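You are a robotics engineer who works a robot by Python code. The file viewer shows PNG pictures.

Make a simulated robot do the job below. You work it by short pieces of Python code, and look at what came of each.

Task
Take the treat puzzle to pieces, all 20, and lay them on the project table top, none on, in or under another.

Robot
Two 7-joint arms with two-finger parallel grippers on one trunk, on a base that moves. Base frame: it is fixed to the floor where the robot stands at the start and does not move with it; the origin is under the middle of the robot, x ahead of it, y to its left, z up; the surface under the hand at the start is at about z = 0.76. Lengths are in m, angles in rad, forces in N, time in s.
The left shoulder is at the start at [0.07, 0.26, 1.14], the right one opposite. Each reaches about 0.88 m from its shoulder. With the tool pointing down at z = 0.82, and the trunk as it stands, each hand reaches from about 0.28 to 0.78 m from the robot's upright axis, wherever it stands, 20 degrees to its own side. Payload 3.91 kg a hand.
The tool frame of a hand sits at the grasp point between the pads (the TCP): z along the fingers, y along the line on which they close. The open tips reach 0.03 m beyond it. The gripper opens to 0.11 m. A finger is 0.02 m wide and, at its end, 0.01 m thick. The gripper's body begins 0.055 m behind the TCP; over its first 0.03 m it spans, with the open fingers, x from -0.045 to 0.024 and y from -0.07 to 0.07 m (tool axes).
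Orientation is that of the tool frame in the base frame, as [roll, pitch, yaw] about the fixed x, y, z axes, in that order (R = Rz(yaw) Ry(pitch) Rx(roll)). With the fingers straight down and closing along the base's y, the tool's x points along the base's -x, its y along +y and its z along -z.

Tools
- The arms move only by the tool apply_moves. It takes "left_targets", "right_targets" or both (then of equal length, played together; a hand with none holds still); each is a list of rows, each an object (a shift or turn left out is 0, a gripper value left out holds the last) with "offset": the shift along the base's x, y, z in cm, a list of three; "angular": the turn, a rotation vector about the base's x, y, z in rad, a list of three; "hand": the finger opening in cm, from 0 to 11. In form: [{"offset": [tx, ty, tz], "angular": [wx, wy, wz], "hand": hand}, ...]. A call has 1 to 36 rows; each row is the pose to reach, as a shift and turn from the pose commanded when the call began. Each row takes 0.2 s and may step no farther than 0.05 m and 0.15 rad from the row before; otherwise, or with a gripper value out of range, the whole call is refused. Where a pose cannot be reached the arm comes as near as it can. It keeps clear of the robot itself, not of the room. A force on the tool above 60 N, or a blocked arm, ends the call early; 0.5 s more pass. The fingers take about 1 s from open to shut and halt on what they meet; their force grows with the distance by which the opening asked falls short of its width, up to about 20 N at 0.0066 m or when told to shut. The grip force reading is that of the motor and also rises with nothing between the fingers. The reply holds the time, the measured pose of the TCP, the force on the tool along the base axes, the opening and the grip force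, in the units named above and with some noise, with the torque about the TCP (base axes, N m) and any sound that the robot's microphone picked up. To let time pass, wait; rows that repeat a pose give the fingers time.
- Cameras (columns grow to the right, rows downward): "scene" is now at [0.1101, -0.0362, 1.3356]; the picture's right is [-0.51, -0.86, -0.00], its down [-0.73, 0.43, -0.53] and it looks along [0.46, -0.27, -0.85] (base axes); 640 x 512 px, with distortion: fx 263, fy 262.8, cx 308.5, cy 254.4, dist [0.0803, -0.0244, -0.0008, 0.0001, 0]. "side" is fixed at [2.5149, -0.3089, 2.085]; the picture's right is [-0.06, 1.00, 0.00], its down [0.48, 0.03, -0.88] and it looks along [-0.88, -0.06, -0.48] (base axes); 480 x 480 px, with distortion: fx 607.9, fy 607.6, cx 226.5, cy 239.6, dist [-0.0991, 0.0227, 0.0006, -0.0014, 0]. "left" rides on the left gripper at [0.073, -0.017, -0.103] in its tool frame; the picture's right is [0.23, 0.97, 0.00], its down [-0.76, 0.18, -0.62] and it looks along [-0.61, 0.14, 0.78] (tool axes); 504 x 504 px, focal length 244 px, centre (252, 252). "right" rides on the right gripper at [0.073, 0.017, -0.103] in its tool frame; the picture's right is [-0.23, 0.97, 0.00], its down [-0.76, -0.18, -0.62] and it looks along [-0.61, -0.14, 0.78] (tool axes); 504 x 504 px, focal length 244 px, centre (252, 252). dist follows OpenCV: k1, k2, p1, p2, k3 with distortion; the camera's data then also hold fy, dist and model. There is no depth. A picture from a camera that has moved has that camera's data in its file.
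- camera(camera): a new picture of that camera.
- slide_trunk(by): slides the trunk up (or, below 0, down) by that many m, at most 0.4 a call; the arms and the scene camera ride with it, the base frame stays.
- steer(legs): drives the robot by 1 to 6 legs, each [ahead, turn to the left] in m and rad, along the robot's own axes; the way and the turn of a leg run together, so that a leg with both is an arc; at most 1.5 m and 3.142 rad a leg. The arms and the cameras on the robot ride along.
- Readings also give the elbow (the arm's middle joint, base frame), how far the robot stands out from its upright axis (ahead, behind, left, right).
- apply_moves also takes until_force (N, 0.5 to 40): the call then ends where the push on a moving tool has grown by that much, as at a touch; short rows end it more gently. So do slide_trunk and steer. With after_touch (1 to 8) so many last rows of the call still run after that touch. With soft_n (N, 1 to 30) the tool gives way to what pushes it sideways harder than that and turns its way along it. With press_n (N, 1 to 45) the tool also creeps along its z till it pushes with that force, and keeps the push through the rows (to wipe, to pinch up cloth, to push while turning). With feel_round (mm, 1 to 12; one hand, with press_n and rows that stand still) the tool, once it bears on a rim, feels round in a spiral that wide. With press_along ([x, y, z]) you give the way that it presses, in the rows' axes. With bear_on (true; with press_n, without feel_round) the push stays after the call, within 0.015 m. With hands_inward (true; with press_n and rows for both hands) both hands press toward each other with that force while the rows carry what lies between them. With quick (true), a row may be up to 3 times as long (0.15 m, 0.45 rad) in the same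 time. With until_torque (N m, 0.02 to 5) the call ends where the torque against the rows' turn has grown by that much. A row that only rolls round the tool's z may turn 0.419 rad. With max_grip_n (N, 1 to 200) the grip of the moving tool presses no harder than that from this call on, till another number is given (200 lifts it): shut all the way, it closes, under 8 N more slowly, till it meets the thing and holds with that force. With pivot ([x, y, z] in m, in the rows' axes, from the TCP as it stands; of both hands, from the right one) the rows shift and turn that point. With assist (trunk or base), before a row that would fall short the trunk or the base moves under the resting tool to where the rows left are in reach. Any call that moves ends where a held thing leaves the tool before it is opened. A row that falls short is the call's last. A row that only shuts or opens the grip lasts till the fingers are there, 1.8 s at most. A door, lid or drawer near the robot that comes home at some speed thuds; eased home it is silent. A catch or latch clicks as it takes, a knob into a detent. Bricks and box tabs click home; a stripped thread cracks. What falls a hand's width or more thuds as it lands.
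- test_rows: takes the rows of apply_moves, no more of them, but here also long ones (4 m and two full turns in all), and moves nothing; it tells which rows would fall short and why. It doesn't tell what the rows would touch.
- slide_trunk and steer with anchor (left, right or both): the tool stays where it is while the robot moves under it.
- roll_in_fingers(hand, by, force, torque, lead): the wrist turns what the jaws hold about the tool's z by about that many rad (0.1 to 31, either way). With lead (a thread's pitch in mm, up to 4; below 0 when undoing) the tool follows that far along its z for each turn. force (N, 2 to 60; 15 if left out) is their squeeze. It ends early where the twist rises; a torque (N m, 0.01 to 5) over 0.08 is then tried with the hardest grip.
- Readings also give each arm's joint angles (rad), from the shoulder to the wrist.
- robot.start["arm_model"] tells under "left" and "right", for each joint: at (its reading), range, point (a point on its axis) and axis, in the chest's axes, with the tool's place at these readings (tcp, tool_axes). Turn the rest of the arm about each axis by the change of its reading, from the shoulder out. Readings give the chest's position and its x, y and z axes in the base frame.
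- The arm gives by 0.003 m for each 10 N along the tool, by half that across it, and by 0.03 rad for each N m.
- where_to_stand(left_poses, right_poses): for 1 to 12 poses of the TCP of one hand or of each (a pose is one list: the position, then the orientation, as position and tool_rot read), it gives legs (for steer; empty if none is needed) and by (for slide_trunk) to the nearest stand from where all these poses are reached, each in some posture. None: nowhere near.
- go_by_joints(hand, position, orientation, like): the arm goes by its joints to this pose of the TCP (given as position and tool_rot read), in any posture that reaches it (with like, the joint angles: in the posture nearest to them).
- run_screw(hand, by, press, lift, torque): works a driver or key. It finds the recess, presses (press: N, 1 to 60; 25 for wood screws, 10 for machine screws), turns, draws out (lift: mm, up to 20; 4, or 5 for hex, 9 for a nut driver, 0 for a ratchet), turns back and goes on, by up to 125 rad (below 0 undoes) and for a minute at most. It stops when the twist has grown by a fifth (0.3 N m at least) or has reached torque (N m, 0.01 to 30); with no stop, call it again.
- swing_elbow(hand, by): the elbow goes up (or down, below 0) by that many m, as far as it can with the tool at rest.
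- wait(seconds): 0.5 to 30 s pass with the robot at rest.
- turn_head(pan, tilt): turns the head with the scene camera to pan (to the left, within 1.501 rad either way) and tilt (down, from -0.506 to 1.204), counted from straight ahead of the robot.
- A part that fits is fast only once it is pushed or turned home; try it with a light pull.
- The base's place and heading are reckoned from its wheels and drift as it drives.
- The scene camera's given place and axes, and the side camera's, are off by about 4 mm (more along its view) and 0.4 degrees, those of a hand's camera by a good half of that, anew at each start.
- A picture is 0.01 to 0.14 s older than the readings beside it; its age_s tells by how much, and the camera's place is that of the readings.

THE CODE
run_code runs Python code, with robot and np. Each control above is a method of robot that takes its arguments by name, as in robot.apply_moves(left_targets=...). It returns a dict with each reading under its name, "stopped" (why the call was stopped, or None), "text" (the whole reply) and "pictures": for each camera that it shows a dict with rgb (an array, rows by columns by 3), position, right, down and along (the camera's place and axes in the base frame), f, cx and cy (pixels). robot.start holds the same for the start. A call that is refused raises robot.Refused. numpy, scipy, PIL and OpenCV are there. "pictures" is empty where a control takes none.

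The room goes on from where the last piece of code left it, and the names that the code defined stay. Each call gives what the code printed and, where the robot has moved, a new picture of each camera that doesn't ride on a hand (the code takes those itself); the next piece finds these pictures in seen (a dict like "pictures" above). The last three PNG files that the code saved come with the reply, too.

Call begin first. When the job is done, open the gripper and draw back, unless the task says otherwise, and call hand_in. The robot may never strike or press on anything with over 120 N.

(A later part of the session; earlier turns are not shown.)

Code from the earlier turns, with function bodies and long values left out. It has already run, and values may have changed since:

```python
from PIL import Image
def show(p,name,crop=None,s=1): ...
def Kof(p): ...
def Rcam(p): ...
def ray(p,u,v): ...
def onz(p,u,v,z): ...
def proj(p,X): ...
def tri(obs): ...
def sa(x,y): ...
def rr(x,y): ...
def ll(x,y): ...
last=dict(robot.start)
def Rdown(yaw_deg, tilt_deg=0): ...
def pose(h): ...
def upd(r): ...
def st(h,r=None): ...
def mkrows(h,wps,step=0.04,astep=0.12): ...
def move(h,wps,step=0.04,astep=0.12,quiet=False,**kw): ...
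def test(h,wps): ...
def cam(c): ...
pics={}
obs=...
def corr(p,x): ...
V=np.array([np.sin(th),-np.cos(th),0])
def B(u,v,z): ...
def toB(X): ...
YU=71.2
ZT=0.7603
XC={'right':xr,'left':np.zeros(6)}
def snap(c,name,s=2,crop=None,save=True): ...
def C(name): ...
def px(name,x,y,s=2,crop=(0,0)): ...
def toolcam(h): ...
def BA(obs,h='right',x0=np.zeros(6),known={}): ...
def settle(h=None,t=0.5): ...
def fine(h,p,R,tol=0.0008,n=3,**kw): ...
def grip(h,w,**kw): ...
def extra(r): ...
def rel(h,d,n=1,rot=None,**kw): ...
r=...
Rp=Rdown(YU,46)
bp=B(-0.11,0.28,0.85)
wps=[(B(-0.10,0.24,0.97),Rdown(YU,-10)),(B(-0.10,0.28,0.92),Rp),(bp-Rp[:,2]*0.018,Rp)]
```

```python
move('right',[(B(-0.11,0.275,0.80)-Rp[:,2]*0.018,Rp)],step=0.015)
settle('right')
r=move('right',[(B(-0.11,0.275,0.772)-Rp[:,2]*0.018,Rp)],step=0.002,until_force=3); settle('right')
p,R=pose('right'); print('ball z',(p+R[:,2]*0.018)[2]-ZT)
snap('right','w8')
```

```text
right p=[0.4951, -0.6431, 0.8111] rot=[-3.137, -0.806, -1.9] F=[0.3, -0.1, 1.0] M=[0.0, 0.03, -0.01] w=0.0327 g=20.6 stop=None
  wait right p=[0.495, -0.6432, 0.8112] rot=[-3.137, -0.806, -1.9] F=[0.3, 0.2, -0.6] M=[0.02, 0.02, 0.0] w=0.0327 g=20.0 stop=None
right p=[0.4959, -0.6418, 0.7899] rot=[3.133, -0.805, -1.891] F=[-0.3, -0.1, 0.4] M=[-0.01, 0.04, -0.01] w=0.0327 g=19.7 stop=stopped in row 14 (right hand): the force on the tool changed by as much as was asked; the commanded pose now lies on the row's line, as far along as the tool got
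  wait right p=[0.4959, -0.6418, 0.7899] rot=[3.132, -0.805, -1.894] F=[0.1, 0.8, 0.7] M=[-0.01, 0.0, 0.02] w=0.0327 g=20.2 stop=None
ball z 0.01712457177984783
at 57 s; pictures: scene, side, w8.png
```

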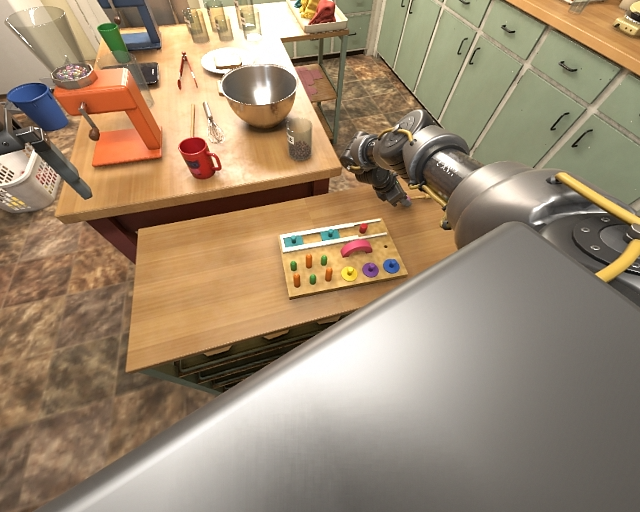

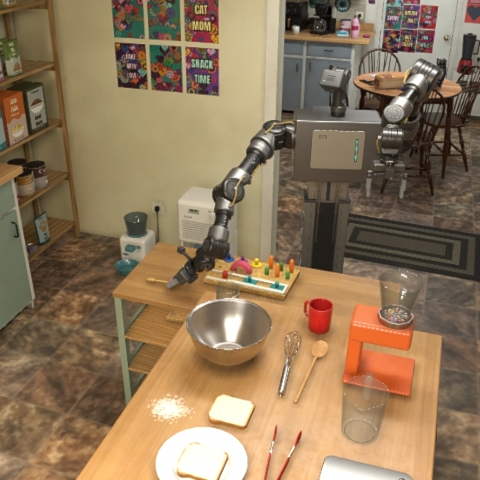

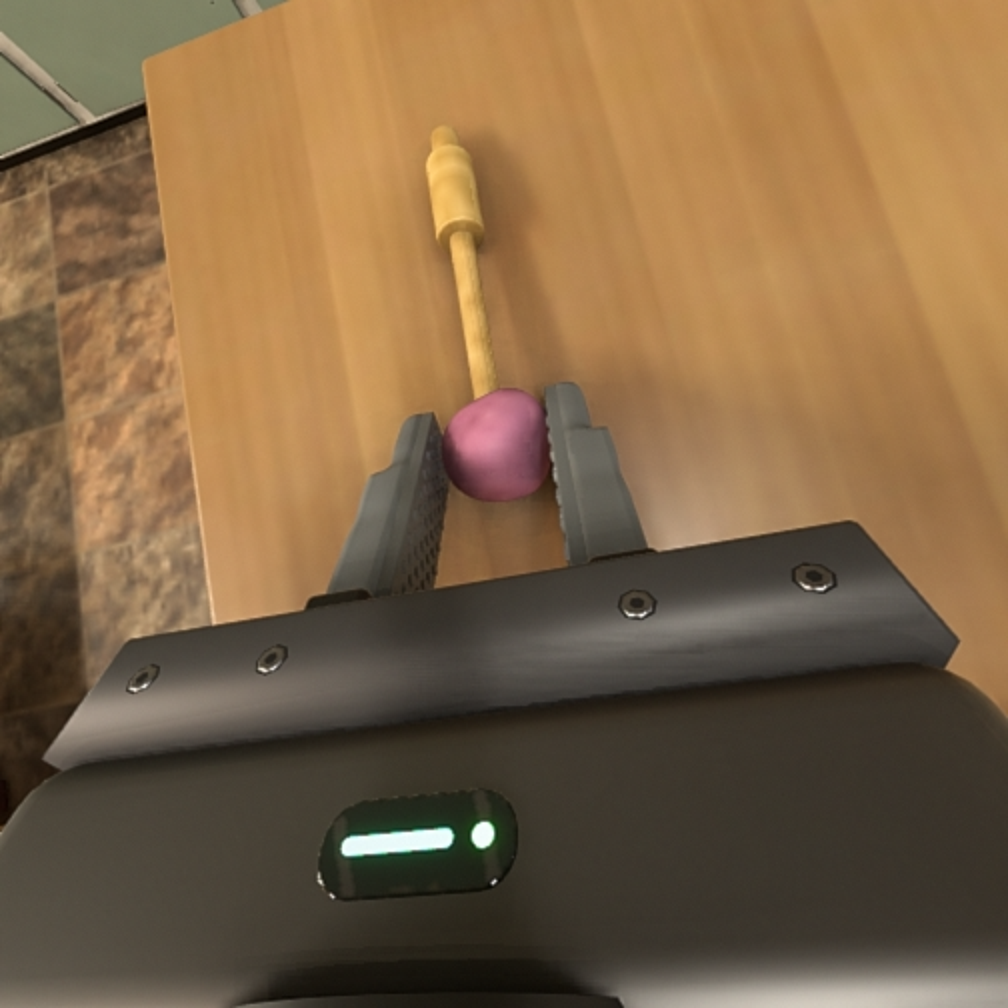

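```python
grip('right',0.039); settle(t=1.0); snap('right','w9',save=False)
grip('right',0.05); settle(t=1.0)
p,R=pose('right')
move('right',[(p-R[:,2]*0.04+[0,0,0.02],R)],step=0.015); settle(t=1.5)
snap('right','w10',s=1)
move('right',[(B(-0.03,0.22,0.90),Rdown(YU,15)),(B(0.06,0.06,0.875),Rdown(YU,0),0.08)],step=0.03); settle(t=1)
snap('right','v8')
move('right',[(B(0.15,0.10,0.885),Rdown(YU,0),0.11)],step=0.03); settle(t=1)
snap('right','v9')
```

```text
grip right p=[0.4936, -0.6422, 0.7904] rot=[3.132, -0.803, -1.889] F=[0.1, 0.3, 0.2] M=[0.01, 0.0, -0.01] w=0.0386 g=0.0 stop=None
  grip right p=[0.4938, -0.6423, 0.7902] rot=[3.13, -0.803, -1.889] F=[-0.5, -0.3, -0.2] M=[0.01, -0.03, 0.01] w=0.0496 g=0.0 stop=None
right p=[0.5038, -0.6141, 0.8381] rot=[3.136, -0.804, -1.892] F=[0.2, 0.0, 0.5] M=[-0.02, 0.0, -0.02] w=0.0496 g=0.1 stop=None
right p=[0.3433, -0.4247, 0.8736] rot=[3.141, 0.005, -1.902] F=[1.0, 1.2, 0.9] M=[-0.02, -0.03, 0.02] w=0.0793 g=0.1 stop=None
right p=[0.409, -0.3547, 0.886] rot=[-3.139, -0.005, -1.904] F=[-0.7, -0.2, -0.5] M=[0.02, -0.02, -0.02] w=0.1098 g=0.0 stop=None
at 69 s; pictures: scene, side, w10.png, v8.png, v9.png
```

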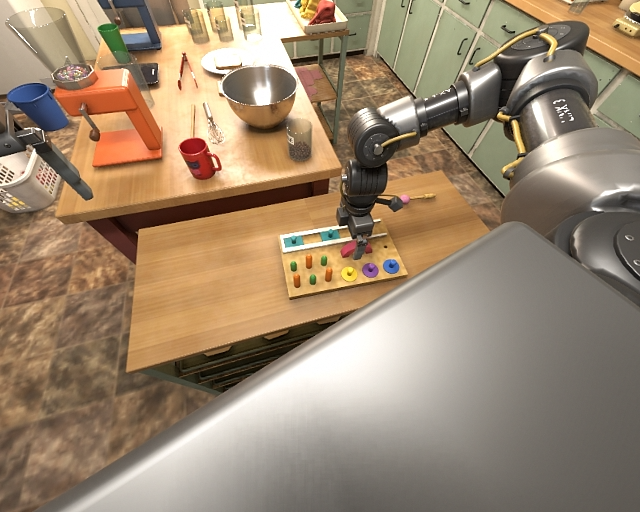

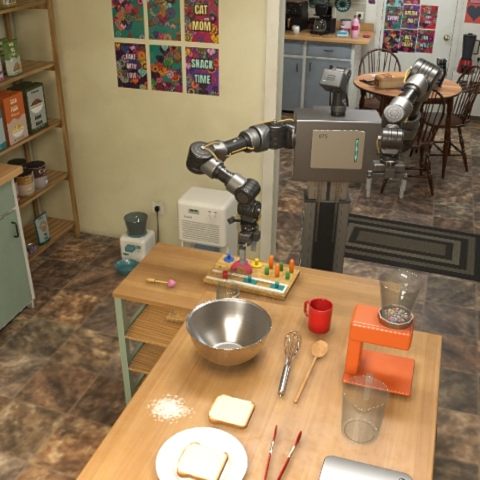

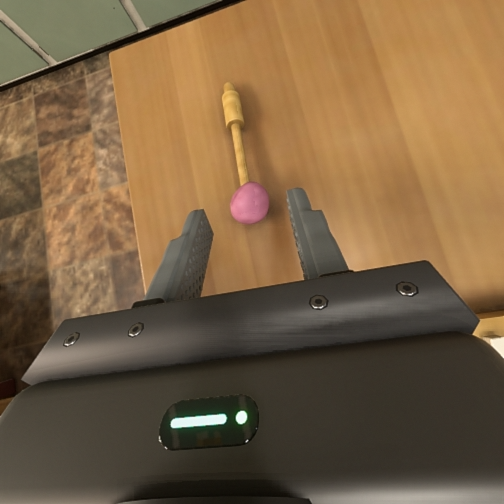

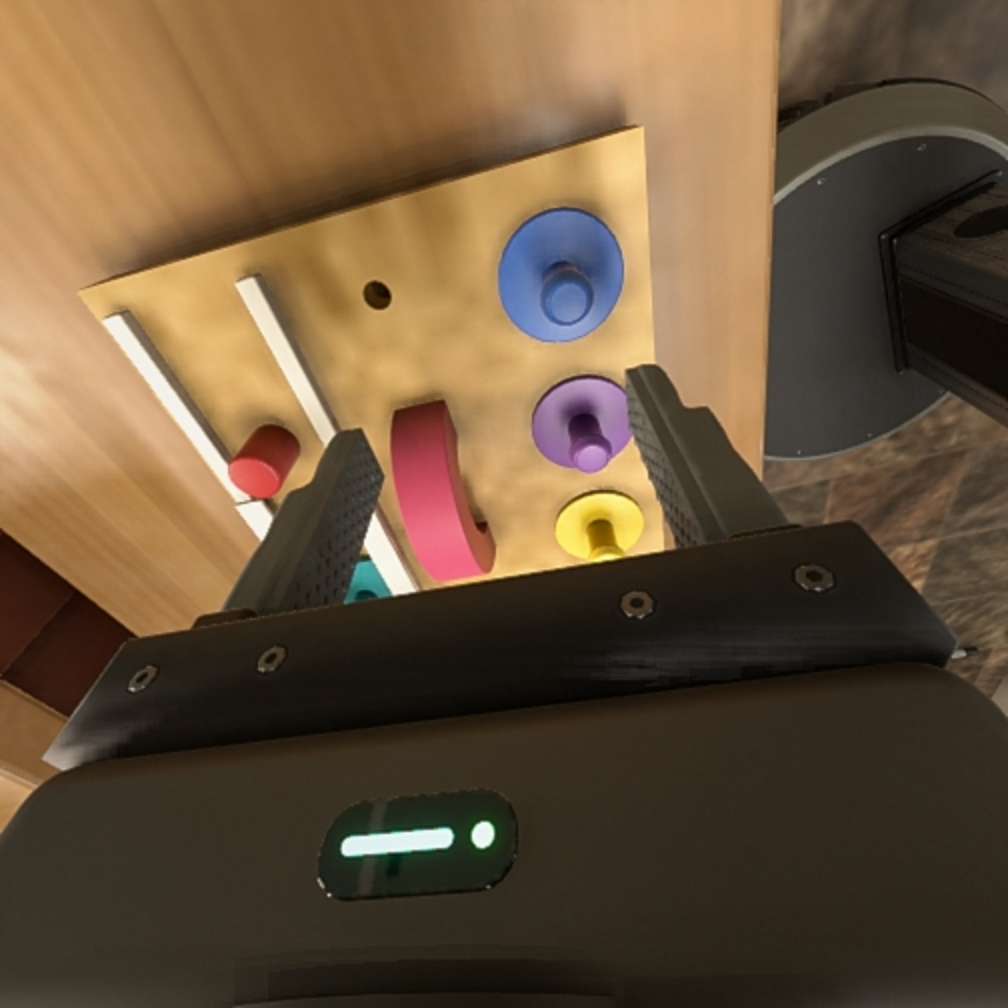

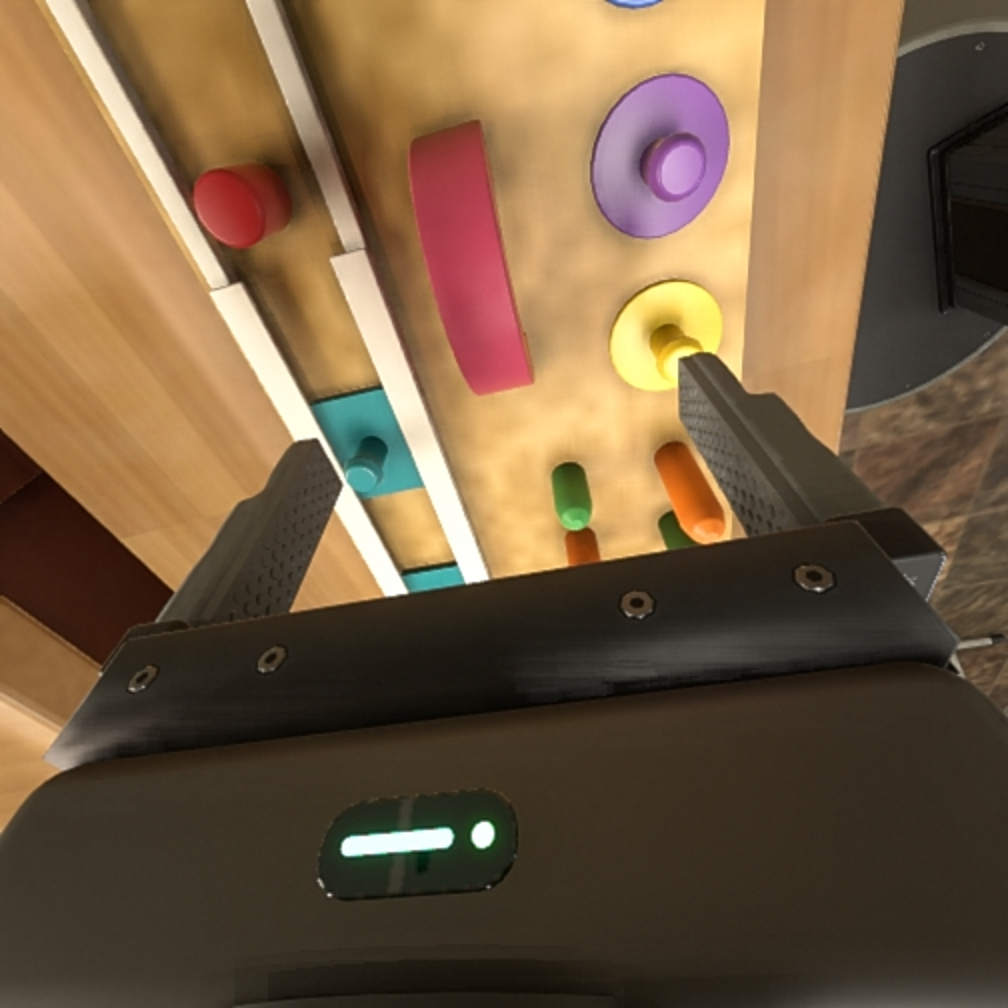

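```python
obs['v8']=dict(c_fr=(79,291),c_nr=(644,126),blue=(567,299),purple=(591,458),red=(254,479),hole=(377,295),a1=(392,411),a2=(443,400),lipn=None)
del obs['v8']['lipn']
obs['v9']=dict(purple=(679,168),red=(227,208),sl1=(363,478),a1=(412,139),a2=(481,120),g1=(575,519),o1=(709,531),lipn1=(331,258),lipn2=(365,250),lipf1=(210,291),lipf2=(243,282))
obs['w2']=dict(c_fr=(122,192),blue=(668,212),purple=(650,325),red=(348,363),sl1=(425,453),lipn1=(402,349),lipn2=(430,345),a2=(513,268))
obs['w6']=dict(c_fr=(134,79),blue=(629,100),purple=(622,233),yellow=(618,312),red=(340,268),sl1=(416,381),hole=(440,73),lipn1=(391,263),lipn2=(416,258),a2=(495,176),o1=(624,397))
obs['v4'].update(g1=(541,308),o1=(563,423),o2=(449,336),g2=(481,424),g3=(371,346),o3=(394,455),lipn2=(796,101),lipn1=(795,62))
obs['v3'].update(g1=(291,374),o2=(199,398),g2=(261,467),g3=(155,402),o3=(178,494),lipn2=(480,207),lipn1=(476,179),lipf2=(456,89),lipf1=(452,53))
obs['v1'].update(o1=(832,246),g2=(906,230),g1=(809,357),o2=(932,341),g3=(996,322))
obs['v2'].update(g1=(559,535),o1=(644,540),lipn1=(417,369),lipn2=(436,366),lipf1=(343,385),lipf2=(363,381))
xr,pts=BA(obs); XC['right']=xr
for n,X in pts.items(): print(n,X,toB(X))
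for n,o in dict(blue=px('v8',561,274),purple=px('v9',660,156),yellow=px('v9',666,336),a3=px('v9',534,383),a4=px('v9',477,394),a5=px('v4',649,260),a6=px('v4',848,218)).items(): print(n,toB(onz(*o,0.788)))
```

```text
rms 0.7019637286164401 max 2.812743522234314 x [ 0.003   0.0009 -0.002  -0.0012 -0.0013  0.0027  0.0096  0.0272]
[ 0.2 -0.2  0.1  0.5 -0.4  0.5  0.1 -0.4  1.2 -0.5  1.2  0.8 -0.8  0.7]
a1 [ 0.3967 -0.4285  0.7852] [0.0739 0.1129 0.7852]
a2 [ 0.3741 -0.4203  0.7858] [0.0743 0.0889 0.7858]
ball [ 0.3699 -0.4692  0.8897] [0.0267 0.1007 0.8897]
blue [ 0.309  -0.4377  0.8136] [0.0368 0.0329 0.8136]
c_fl [ 0.5715 -0.2094  0.7877] [0.3376 0.2078 0.7877]
c_fr [ 0.4641 -0.53    0.7845] [-0.0005  0.2095  0.7845]
c_nl [ 0.3754 -0.1406  0.7844] [0.3395 0.     0.7844]
c_nr [ 0.2662 -0.4625  0.7865] [-0.0004  0.0003  0.7865]
g1 [ 0.4162 -0.2766  0.8204] [0.2239 0.0825 0.8204]
g2 [ 0.3816 -0.22    0.8239] [0.2663 0.0315 0.8239]
g3 [ 0.4448 -0.1938  0.8219] [0.3115 0.0828 0.8219]
hole [ 0.3701 -0.4686  0.7833] [0.0273 0.1007 0.7833]
lipf1 [ 0.4889 -0.433   0.7973] [0.0992 0.2017 0.7973]
lipf2 [ 0.4774 -0.4283  0.7944] [0.1001 0.1893 0.7944]
lipn1 [ 0.4425 -0.4166  0.7945] [0.0999 0.1524 0.7945]
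lipn2 [ 0.4296 -0.412   0.7961] [0.1    0.1388 0.7961]
o1 [ 0.3672 -0.2603  0.842 ] [0.2235 0.0308 0.842 ]
o2 [ 0.4303 -0.2358  0.8445] [0.2671 0.0826 0.8445]
o3 [ 0.3955 -0.1765  0.8421] [0.312  0.0305 0.8421]
purple [ 0.3292 -0.3788  0.8132] [0.0991 0.033  0.8132]
red [ 0.4527 -0.4441  0.8124] [0.0771 0.171  0.8124]
sl1 [ 0.4863 -0.3459  0.815 ] [0.1809 0.1711 0.815 ]
sl2 [ 0.5229 -0.2386  0.8152] [0.2943 0.1712 0.8152]
w_fl [ 0.5645 -0.2129  0.7962] [0.332  0.2023 0.7962]
w_nl [ 0.5044 -0.1936  0.7968] [0.3309 0.1392 0.7968]
yellow [ 0.3493 -0.3214  0.8148] [0.1599 0.0335 0.8148]
blue [0.035  0.0313 0.788 ]
purple [0.0978 0.0323 0.788 ]
yellow [0.1608 0.0324 0.788 ]
a3 [0.1686 0.0901 0.788 ]
a4 [0.1679 0.1162 0.788 ]
a5 [0.165  0.0885 0.788 ]
a6 [0.0683 0.0864 0.788 ]
at 69 s; pictures: none, as the robot has not moved
```

```python
def approach(h,p,R,w,hover=0.045,name=None,safe=0.89,ax=None):
    ax=np.array([0,0,1.]) if ax is None else ax
    q,Rq=pose(h); ph=p+ax*hover
    wps=[]
    zs=max(safe,ph[2])
    if q[2]<zs-0.005: wps.append((np.r_[q[:2],zs],Rq))
    wps+= [(np.r_[ph[:2],zs],R,w),(ph,R,w)]
    move(h,wps,step=0.035,quiet=True); fine(h,ph,R,tol=0.001,n=2)
    if name: snap(h,name+'_h',save=False)
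    r=move(h,[(p,R)],step=0.005,until_force=4,quiet=True)
    if r['stopped']: raise RuntimeError('touch on descent')
    fine(h,p,R)
    if name: snap(h,name+'_o',save=False)
def crops(names,fn,crop=(150,120,350,320),s=3.5,cols=3):
    w=int((crop[2]-crop[0])*s); hh=int((crop[3]-crop[1])*s); cols=min(cols,len(names))
    im=Image.new('RGB',(w*cols,hh*((len(names)+cols-1)//cols)))
    for i,n in enumerate(names): im.paste(Image.fromarray(pics[n]['rgb']).crop(crop).resize((w,hh),Image.BICUBIC),((i%cols)*w,(i//cols)*hh))
    im.save(fn+'.png')
def relax(h,thr=1.5,n=3):
    for i in range(n):
        settle(t=0.7); F=np.array(last[h+'_force']); F[2]=0
        if np.linalg.norm(F)<thr: break
        d=F*0.00025; d*=min(1,0.0015/np.linalg.norm(d))
        upd(robot.apply_moves(**{h+'_targets':[dict(offset=[float(x) for x in d*100])]}))
    print('  relax',st(h))
def pull(h,tot=0.02,lim=5,tries=3):
    z0=pose(h)[0][2]
    for i in range(tries):
        rem=z0+tot-pose(h)[0][2]
        r=rel(h,[0,0,rem],n=max(2,int(rem/0.0018)),until_force=lim)
        if not r['stopped']: return True
        settle(h)
        if 'heard' not in r['text']: return False
    return False
Rv=Rdown(YU)
approach('right',B(0.0365,0.0325,0.825),Rv,0.036,name='b')
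grip('right',0.0); relax('right'); snap('right','b_g',save=False)
ok=pull('right'); settle('right'); print(ok)
snap('right','b_p',save=False)
crops(['b_h','b_o','b_g','b_p'],'c',cols=2,s=3)
```

```text
fine err mm [ 0.4 -0.6 -1.1]
  fine err mm [-1.2  0.2  0.1]
  grip right p=[0.3083, -0.4371, 0.8264] rot=[-3.14, 0.007, -1.899] F=[-1.2, -0.1, 1.4] M=[0.01, 0.01, -0.01] w=0.0161 g=20.2 stop=None
  relax right p=[0.3083, -0.4371, 0.8263] rot=[-3.141, 0.007, -1.899] F=[-0.1, -0.2, 1.5] M=[0.0, 0.06, -0.01] w=0.016 g=20.0 stop=None
  rel right p=[0.3094, -0.4379, 0.8455] rot=[-3.14, 0.008, -1.899] F=[0.3, -0.2, -0.2] M=[0.03, 0.0, 0.0] w=0.016 g=20.3 stop=None
  wait right p=[0.3094, -0.438, 0.8454] rot=[-3.14, 0.007, -1.899] F=[-0.6, 0.0, -0.1] M=[-0.02, 0.01, 0.03] w=0.016 g=20.0 stop=None
True
at 83 s; pictures: scene, side, c.png
```

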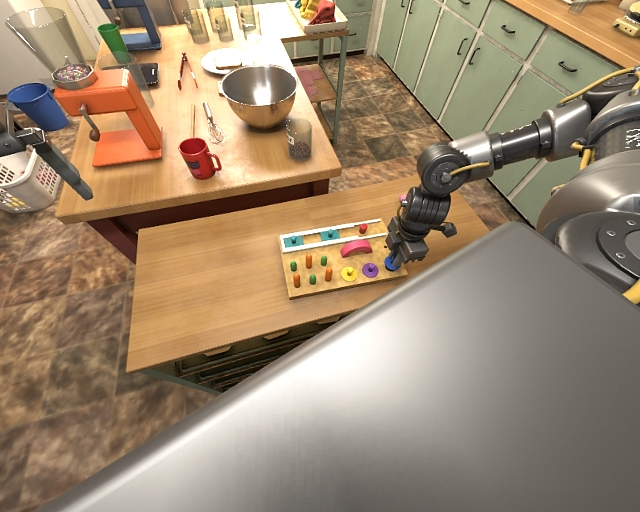

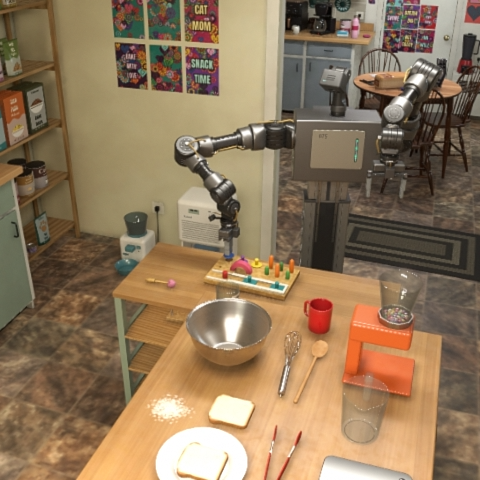

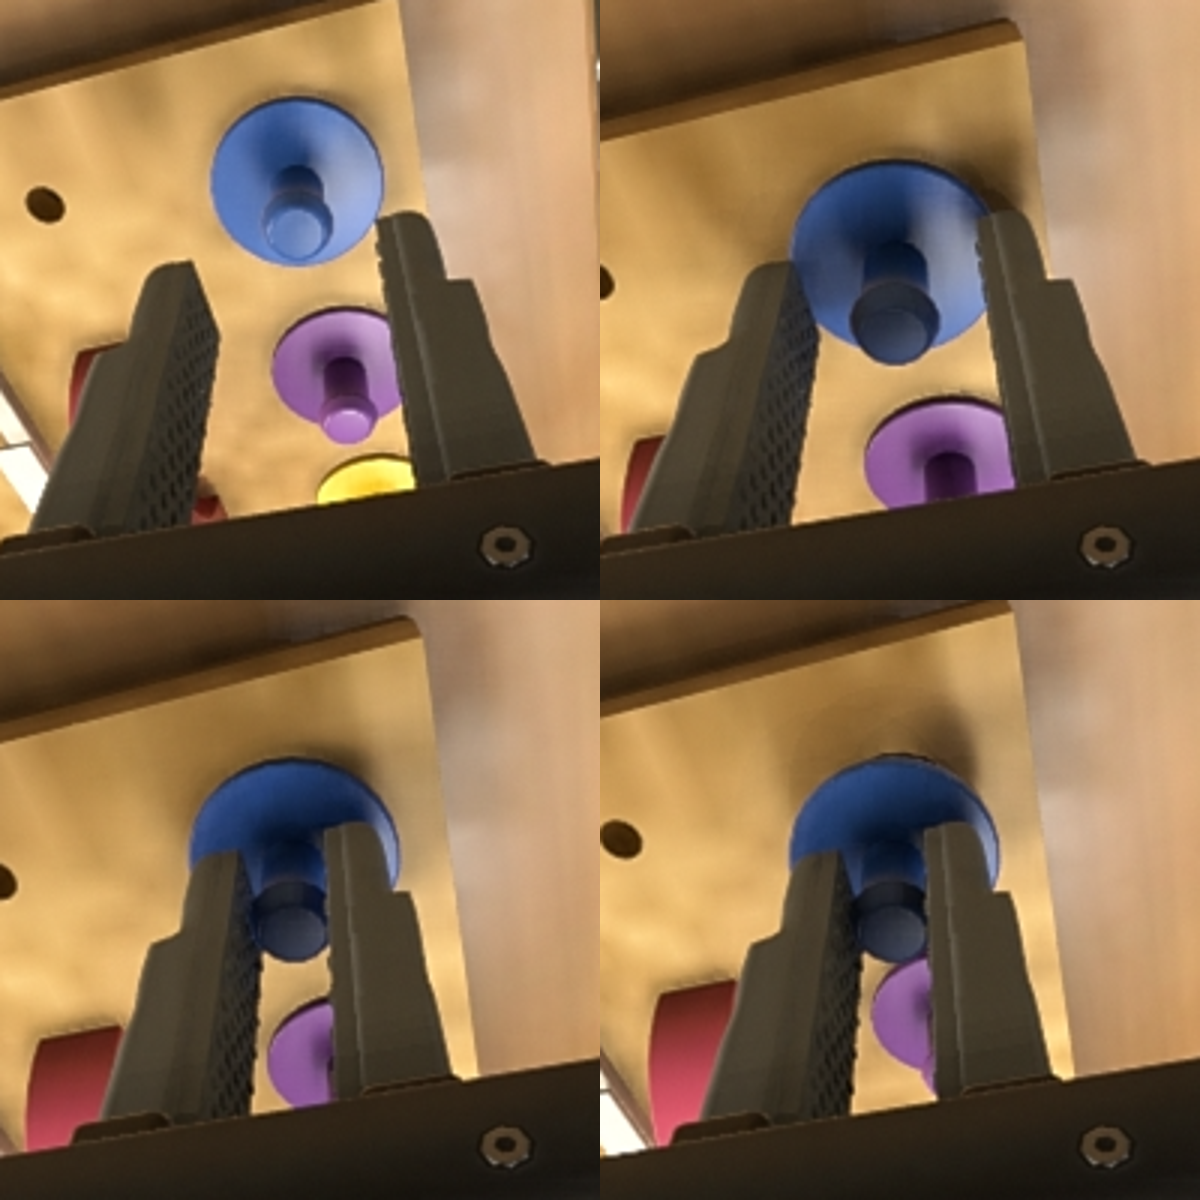

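```python
rel('right',[0,0,0.035],n=4)
move('right',[(B(-0.03,0.0325,0.88),Rv)],step=0.02); settle()
snap('right','b_u')
show(cam('scene'),'a',(340,215,440,295),10)
show(cam('side'),'s',(190,215,270,275),12)
```

```text
rel right p=[0.308, -0.4376, 0.8804] rot=[-3.14, 0.008, -1.899] F=[0.4, -0.1, 0.0] M=[-0.01, -0.03, -0.01] w=0.016 g=20.1 stop=None
right p=[0.2872, -0.5022, 0.8804] rot=[3.14, 0.0, -1.9] F=[0.3, 0.2, -0.4] M=[-0.01, -0.02, -0.01] w=0.016 g=19.4 stop=None
at 86 s; pictures: scene, side, b_u.png, a.png, s.png
```

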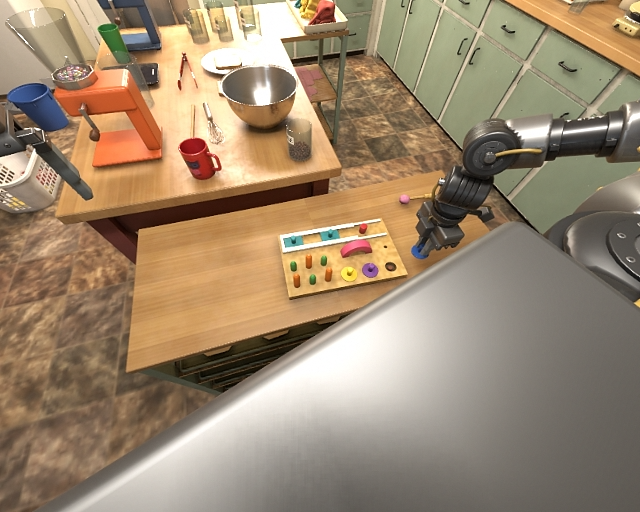

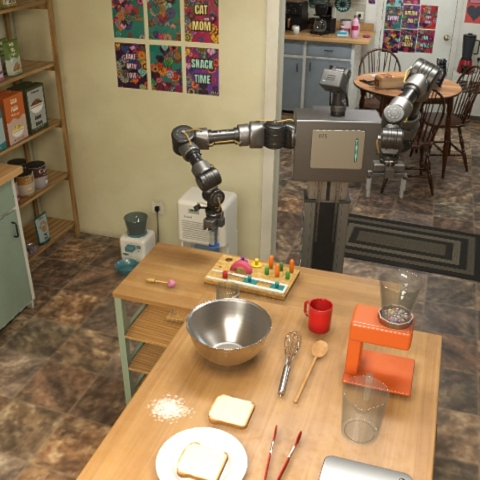

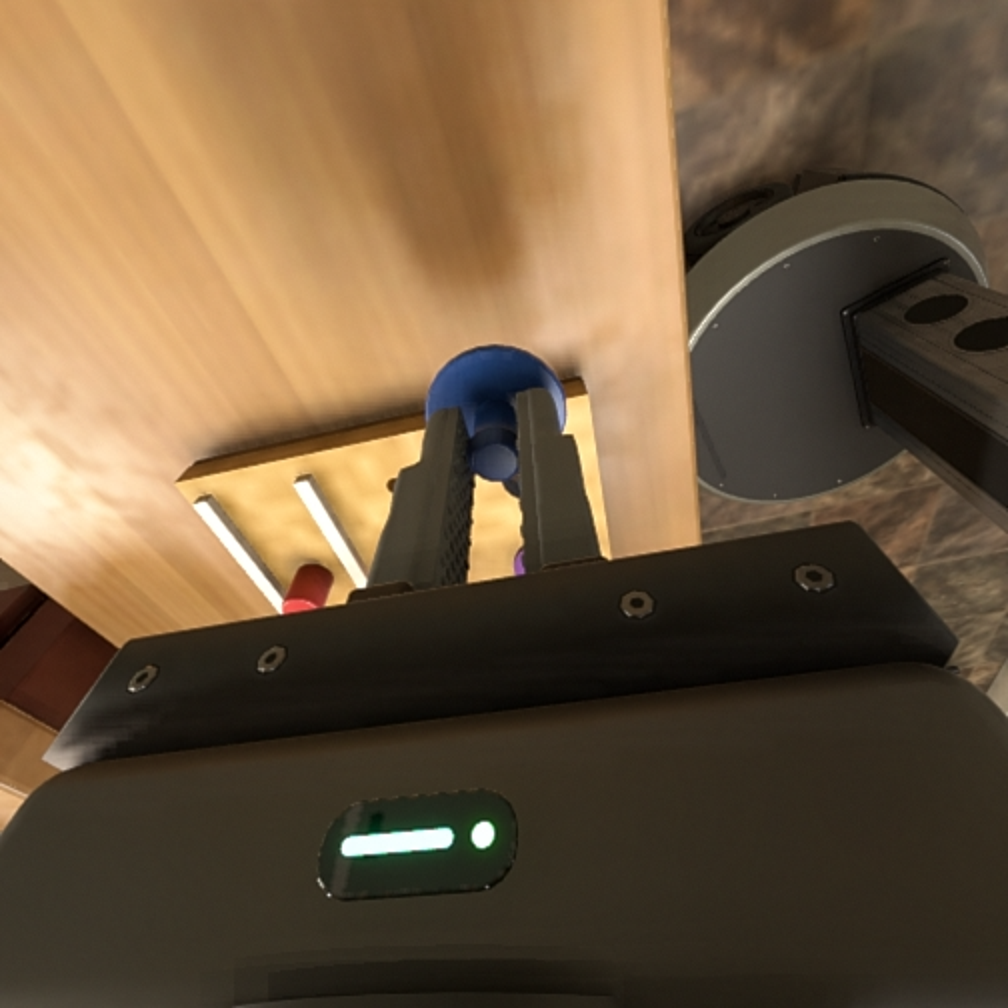

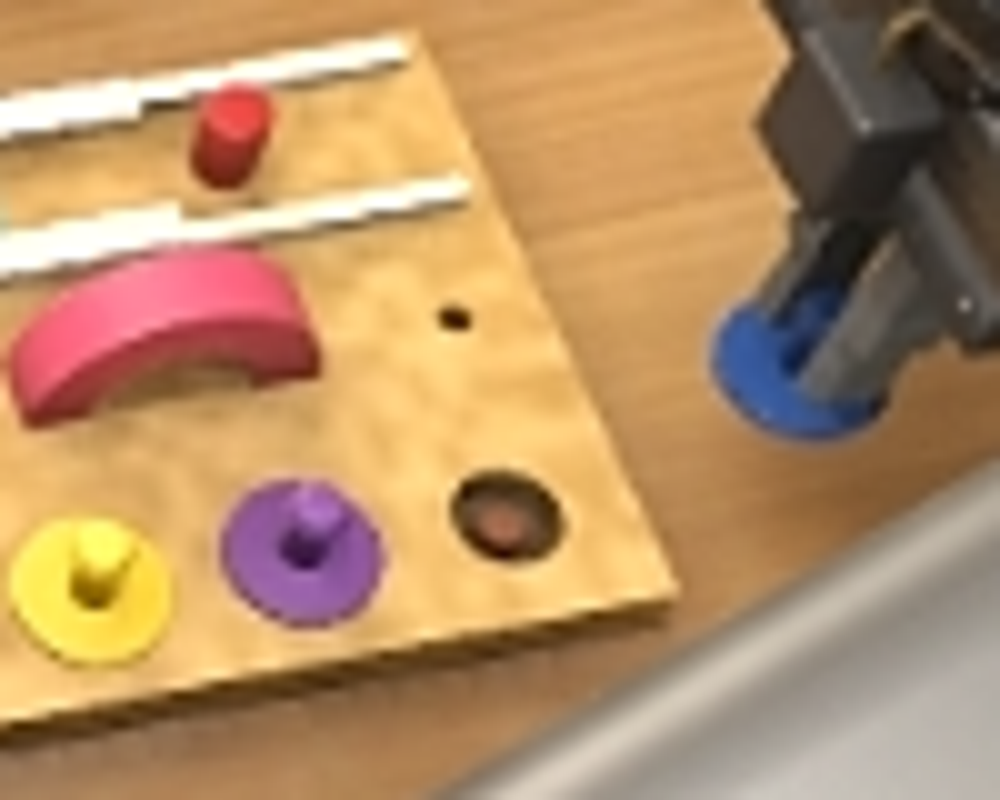

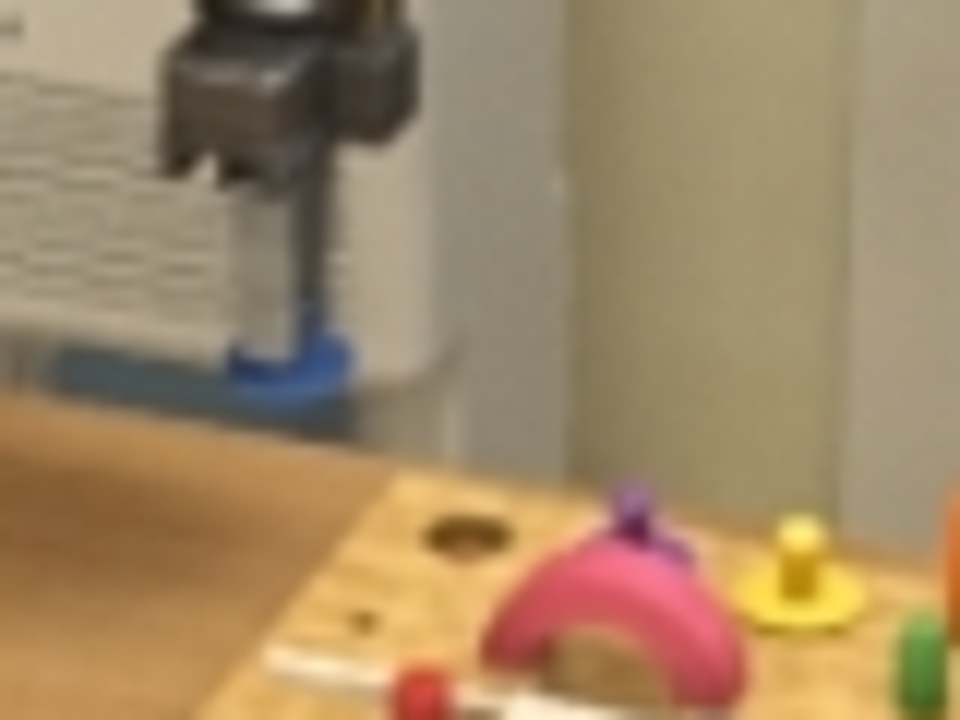

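```python
def place(h,xy,R,zc,w,safe=0.88,above=0.012,depth=0.012,lim=3,name=None,back=0.05):
    # zc: expected TCP height at touch
    q,Rq=pose(h); wps=[]
    if q[2]<safe-0.005: wps.append((np.r_[q[:2],safe],Rq))
    wps+=[(np.r_[xy[:2],max(safe,zc+above)],R),(np.r_[xy[:2],zc+above],R)]
    move(h,wps,step=0.025,astep=0.1,quiet=True); settle()
    r=move(h,[(np.r_[xy[:2],zc-depth],R)],step=0.0015,until_force=lim,quiet=True); settle(h)
    if not r['stopped']: raise RuntimeError('no touch')
    print('  touch z',pose(h)[0][2],'expected',zc)
    if name: snap(h,name+'_d',save=False)
    if w is not None: release(h,w,back,name)
def release(h,w,back=0.05,name=None,ax=None):
    w0=last[h+'_grip_width']
    grip(h,w0+0.007); settle(t=0.7)
    if w>w0+0.0105: grip(h,w)
    if name: snap(h,name+'_r',save=False)
    d=np.array([0,0,1.]) if ax is None else ax
    rel(h,d*back,n=max(2,int(back/0.012))); settle(t=0.7)
    if name: snap(h,name+'_b',save=False)
place('right',B(-0.255,0.04,0),Rv,0.8263-0.025+0.008,0.036,name='b',above=0.016)
move('right',[(B(0.05,0.05,0.89),Rv,0.09),(B(0.075,0.045,0.865),Rdown(YU,12))],step=0.03); settle(t=1)
snap('right','v10')
crops(['b_d','b_r','b_b'],'c',s=2.5)
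```

```text
right p=[0.2223, -0.7171, 0.8038] rot=[-3.137, -0.001, -1.899] F=[-0.4, -0.4, 0.4] M=[0.02, -0.04, -0.03] w=0.016 g=19.7 stop=stopped in row 17 (right hand): the force on the tool changed by as much as was asked; the commanded pose now lies on the row's line, as far along as the tool got
  wait right p=[0.221, -0.7153, 0.8046] rot=[-3.137, -0.003, -1.899] F=[0.1, 0.5, 1.1] M=[-0.03, -0.02, 0.0] w=0.016 g=20.7 stop=None
  touch z 0.8046 expected 0.8093
  grip right p=[0.2212, -0.7155, 0.8042] rot=[3.14, 0.001, -1.895] F=[0.2, -0.5, -0.2] M=[0.0, -0.02, -0.02] w=0.0228 g=0.1 stop=None
  grip right p=[0.2215, -0.7169, 0.8055] rot=[-3.141, 0.001, -1.895] F=[-0.1, 0.8, -0.6] M=[0.01, -0.02, -0.03] w=0.0357 g=0.0 stop=None
  rel right p=[0.2226, -0.7161, 0.8538] rot=[-3.141, 0.001, -1.895] F=[0.0, 0.3, 0.4] M=[0.02, -0.01, 0.02] w=0.0357 g=0.0 stop=None
right p=[0.3317, -0.4062, 0.8646] rot=[3.14, -0.212, -1.899] F=[0.1, 0.4, -0.3] M=[-0.03, 0.0, 0.01] w=0.0897 g=0.1 stop=None
at 103 s; pictures: scene, side, v10.png, c.png
```

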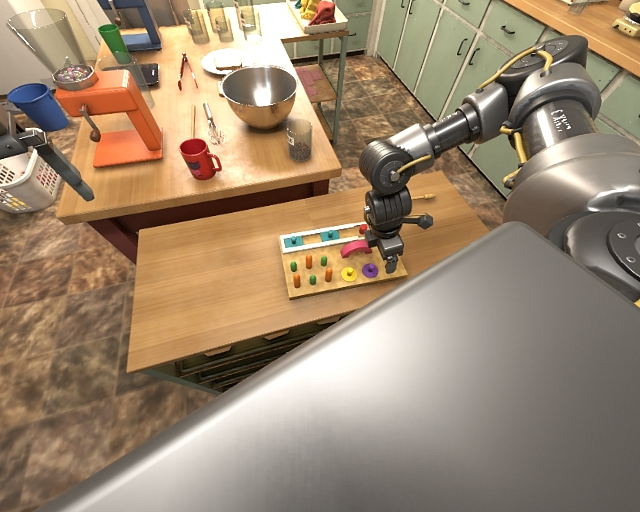

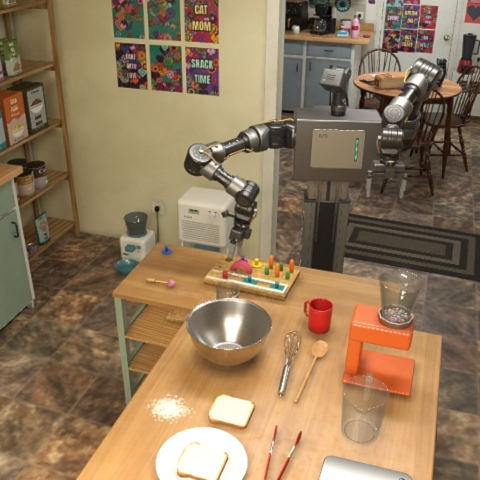

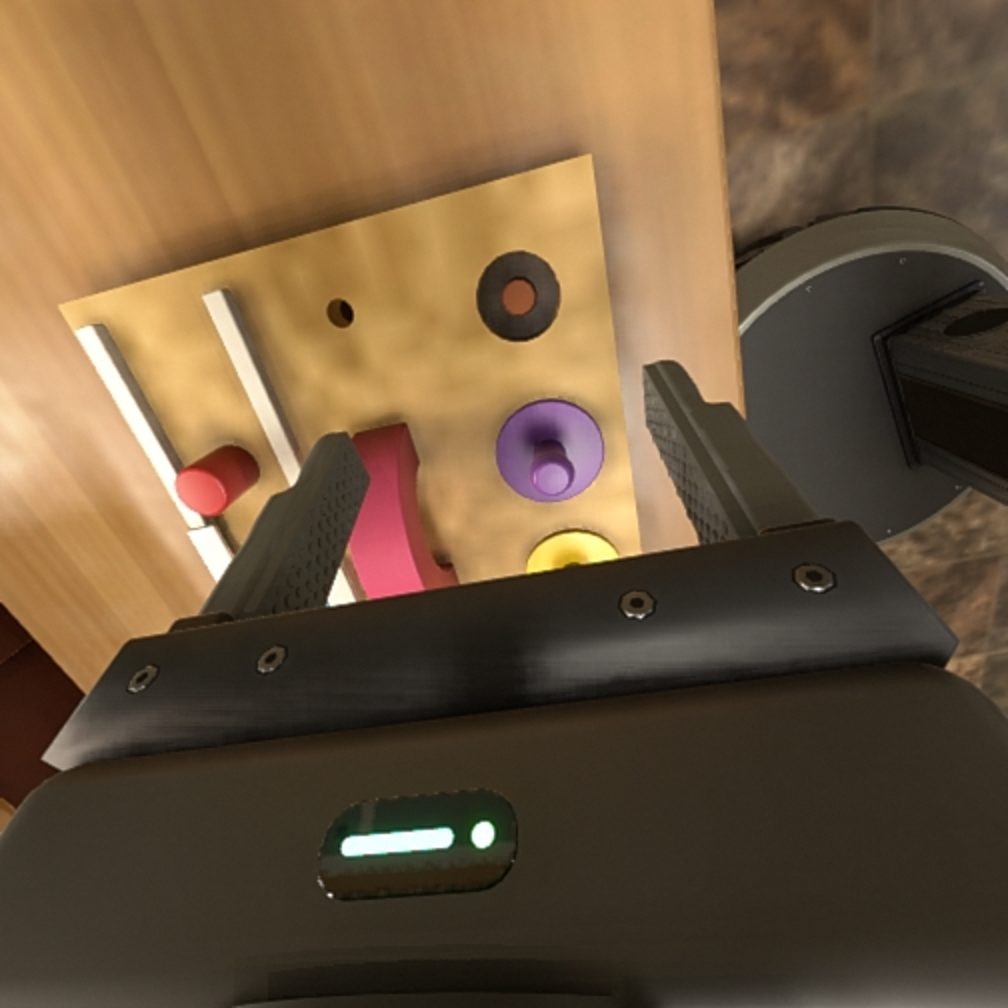

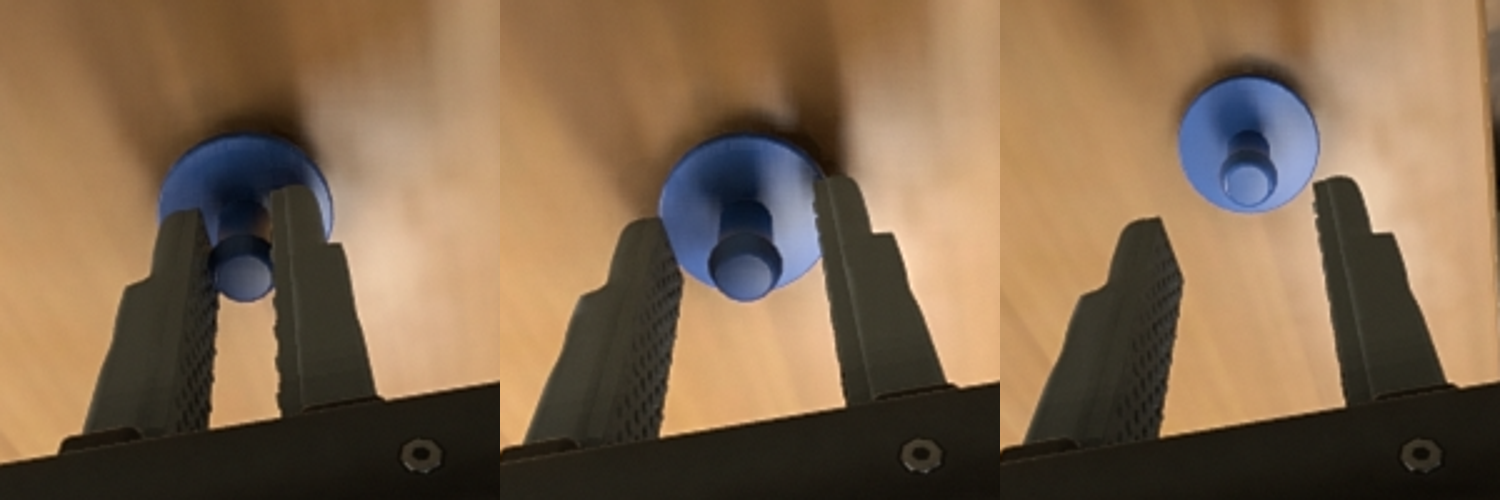

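```python
def zoom(name,X,half=30,s=10):
    uv=proj(C(name),X)[0]; c=(int(uv[0])-half,int(uv[1])-half,int(uv[0])+half,int(uv[1])+half)
    return Image.fromarray(pics[name]['rgb']).crop(c).resize((2*half*s,2*half*s),Image.BICUBIC),c
def zooms(lst,fn,half=30,s=10,cols=3):
    cols=min(cols,len(lst)); W=2*half*s
    im=Image.new('RGB',(W*cols,W*((len(lst)+cols-1)//cols))); cs=[]
    for i,(n,X) in enumerate(lst):
        z,c=zoom(n,X,half,s); im.paste(z,((i%cols)*W,(i//cols)*W)); cs.append(c)
    im.save(fn+'.png'); print(cs); return cs
W1=B(0.0365,0.0325,0.783)
move('right',[(B(0.05,0.033,0.835),Rdown(YU,0),0.09)],step=0.02); settle(t=1); snap('right','t1',save=False)
move('right',[(B(0.0,0.033,0.825),Rdown(YU,-30),0.09)],step=0.02); settle(t=1); snap('right','t2',save=False)
move('right',[(B(0.01,0.033,0.81),Rdown(YU,-45),0.09)],step=0.02); settle(t=1); snap('right','t3')
zooms([('v10',W1),('t1',W1),('t2',W1),('t3',W1)],'z',half=35,s=8,cols=2)
```

```text
right p=[0.3134, -0.4246, 0.8349] rot=[-3.138, 0.003, -1.896] F=[-1.2, 0.3, -0.4] M=[-0.03, 0.02, 0.01] w=0.0897 g=0.0 stop=None
right p=[0.2958, -0.4731, 0.8248] rot=[3.141, 0.524, -1.903] F=[0.8, 0.0, -0.9] M=[-0.02, -0.04, -0.01] w=0.0897 g=0.0 stop=None
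right p=[0.3011, -0.4641, 0.8123] rot=[-3.129, 0.785, -1.889] F=[-0.9, -1.7, 6.1] M=[-0.02, -0.34, -0.08] w=0.0895 g=0.1 stop=None
[(226, 112, 296, 182), (209, 141, 279, 211), (217, 171, 287, 241), (213, 165, 283, 235)]
at 109 s; pictures: scene, side, t3.png, z.png
```

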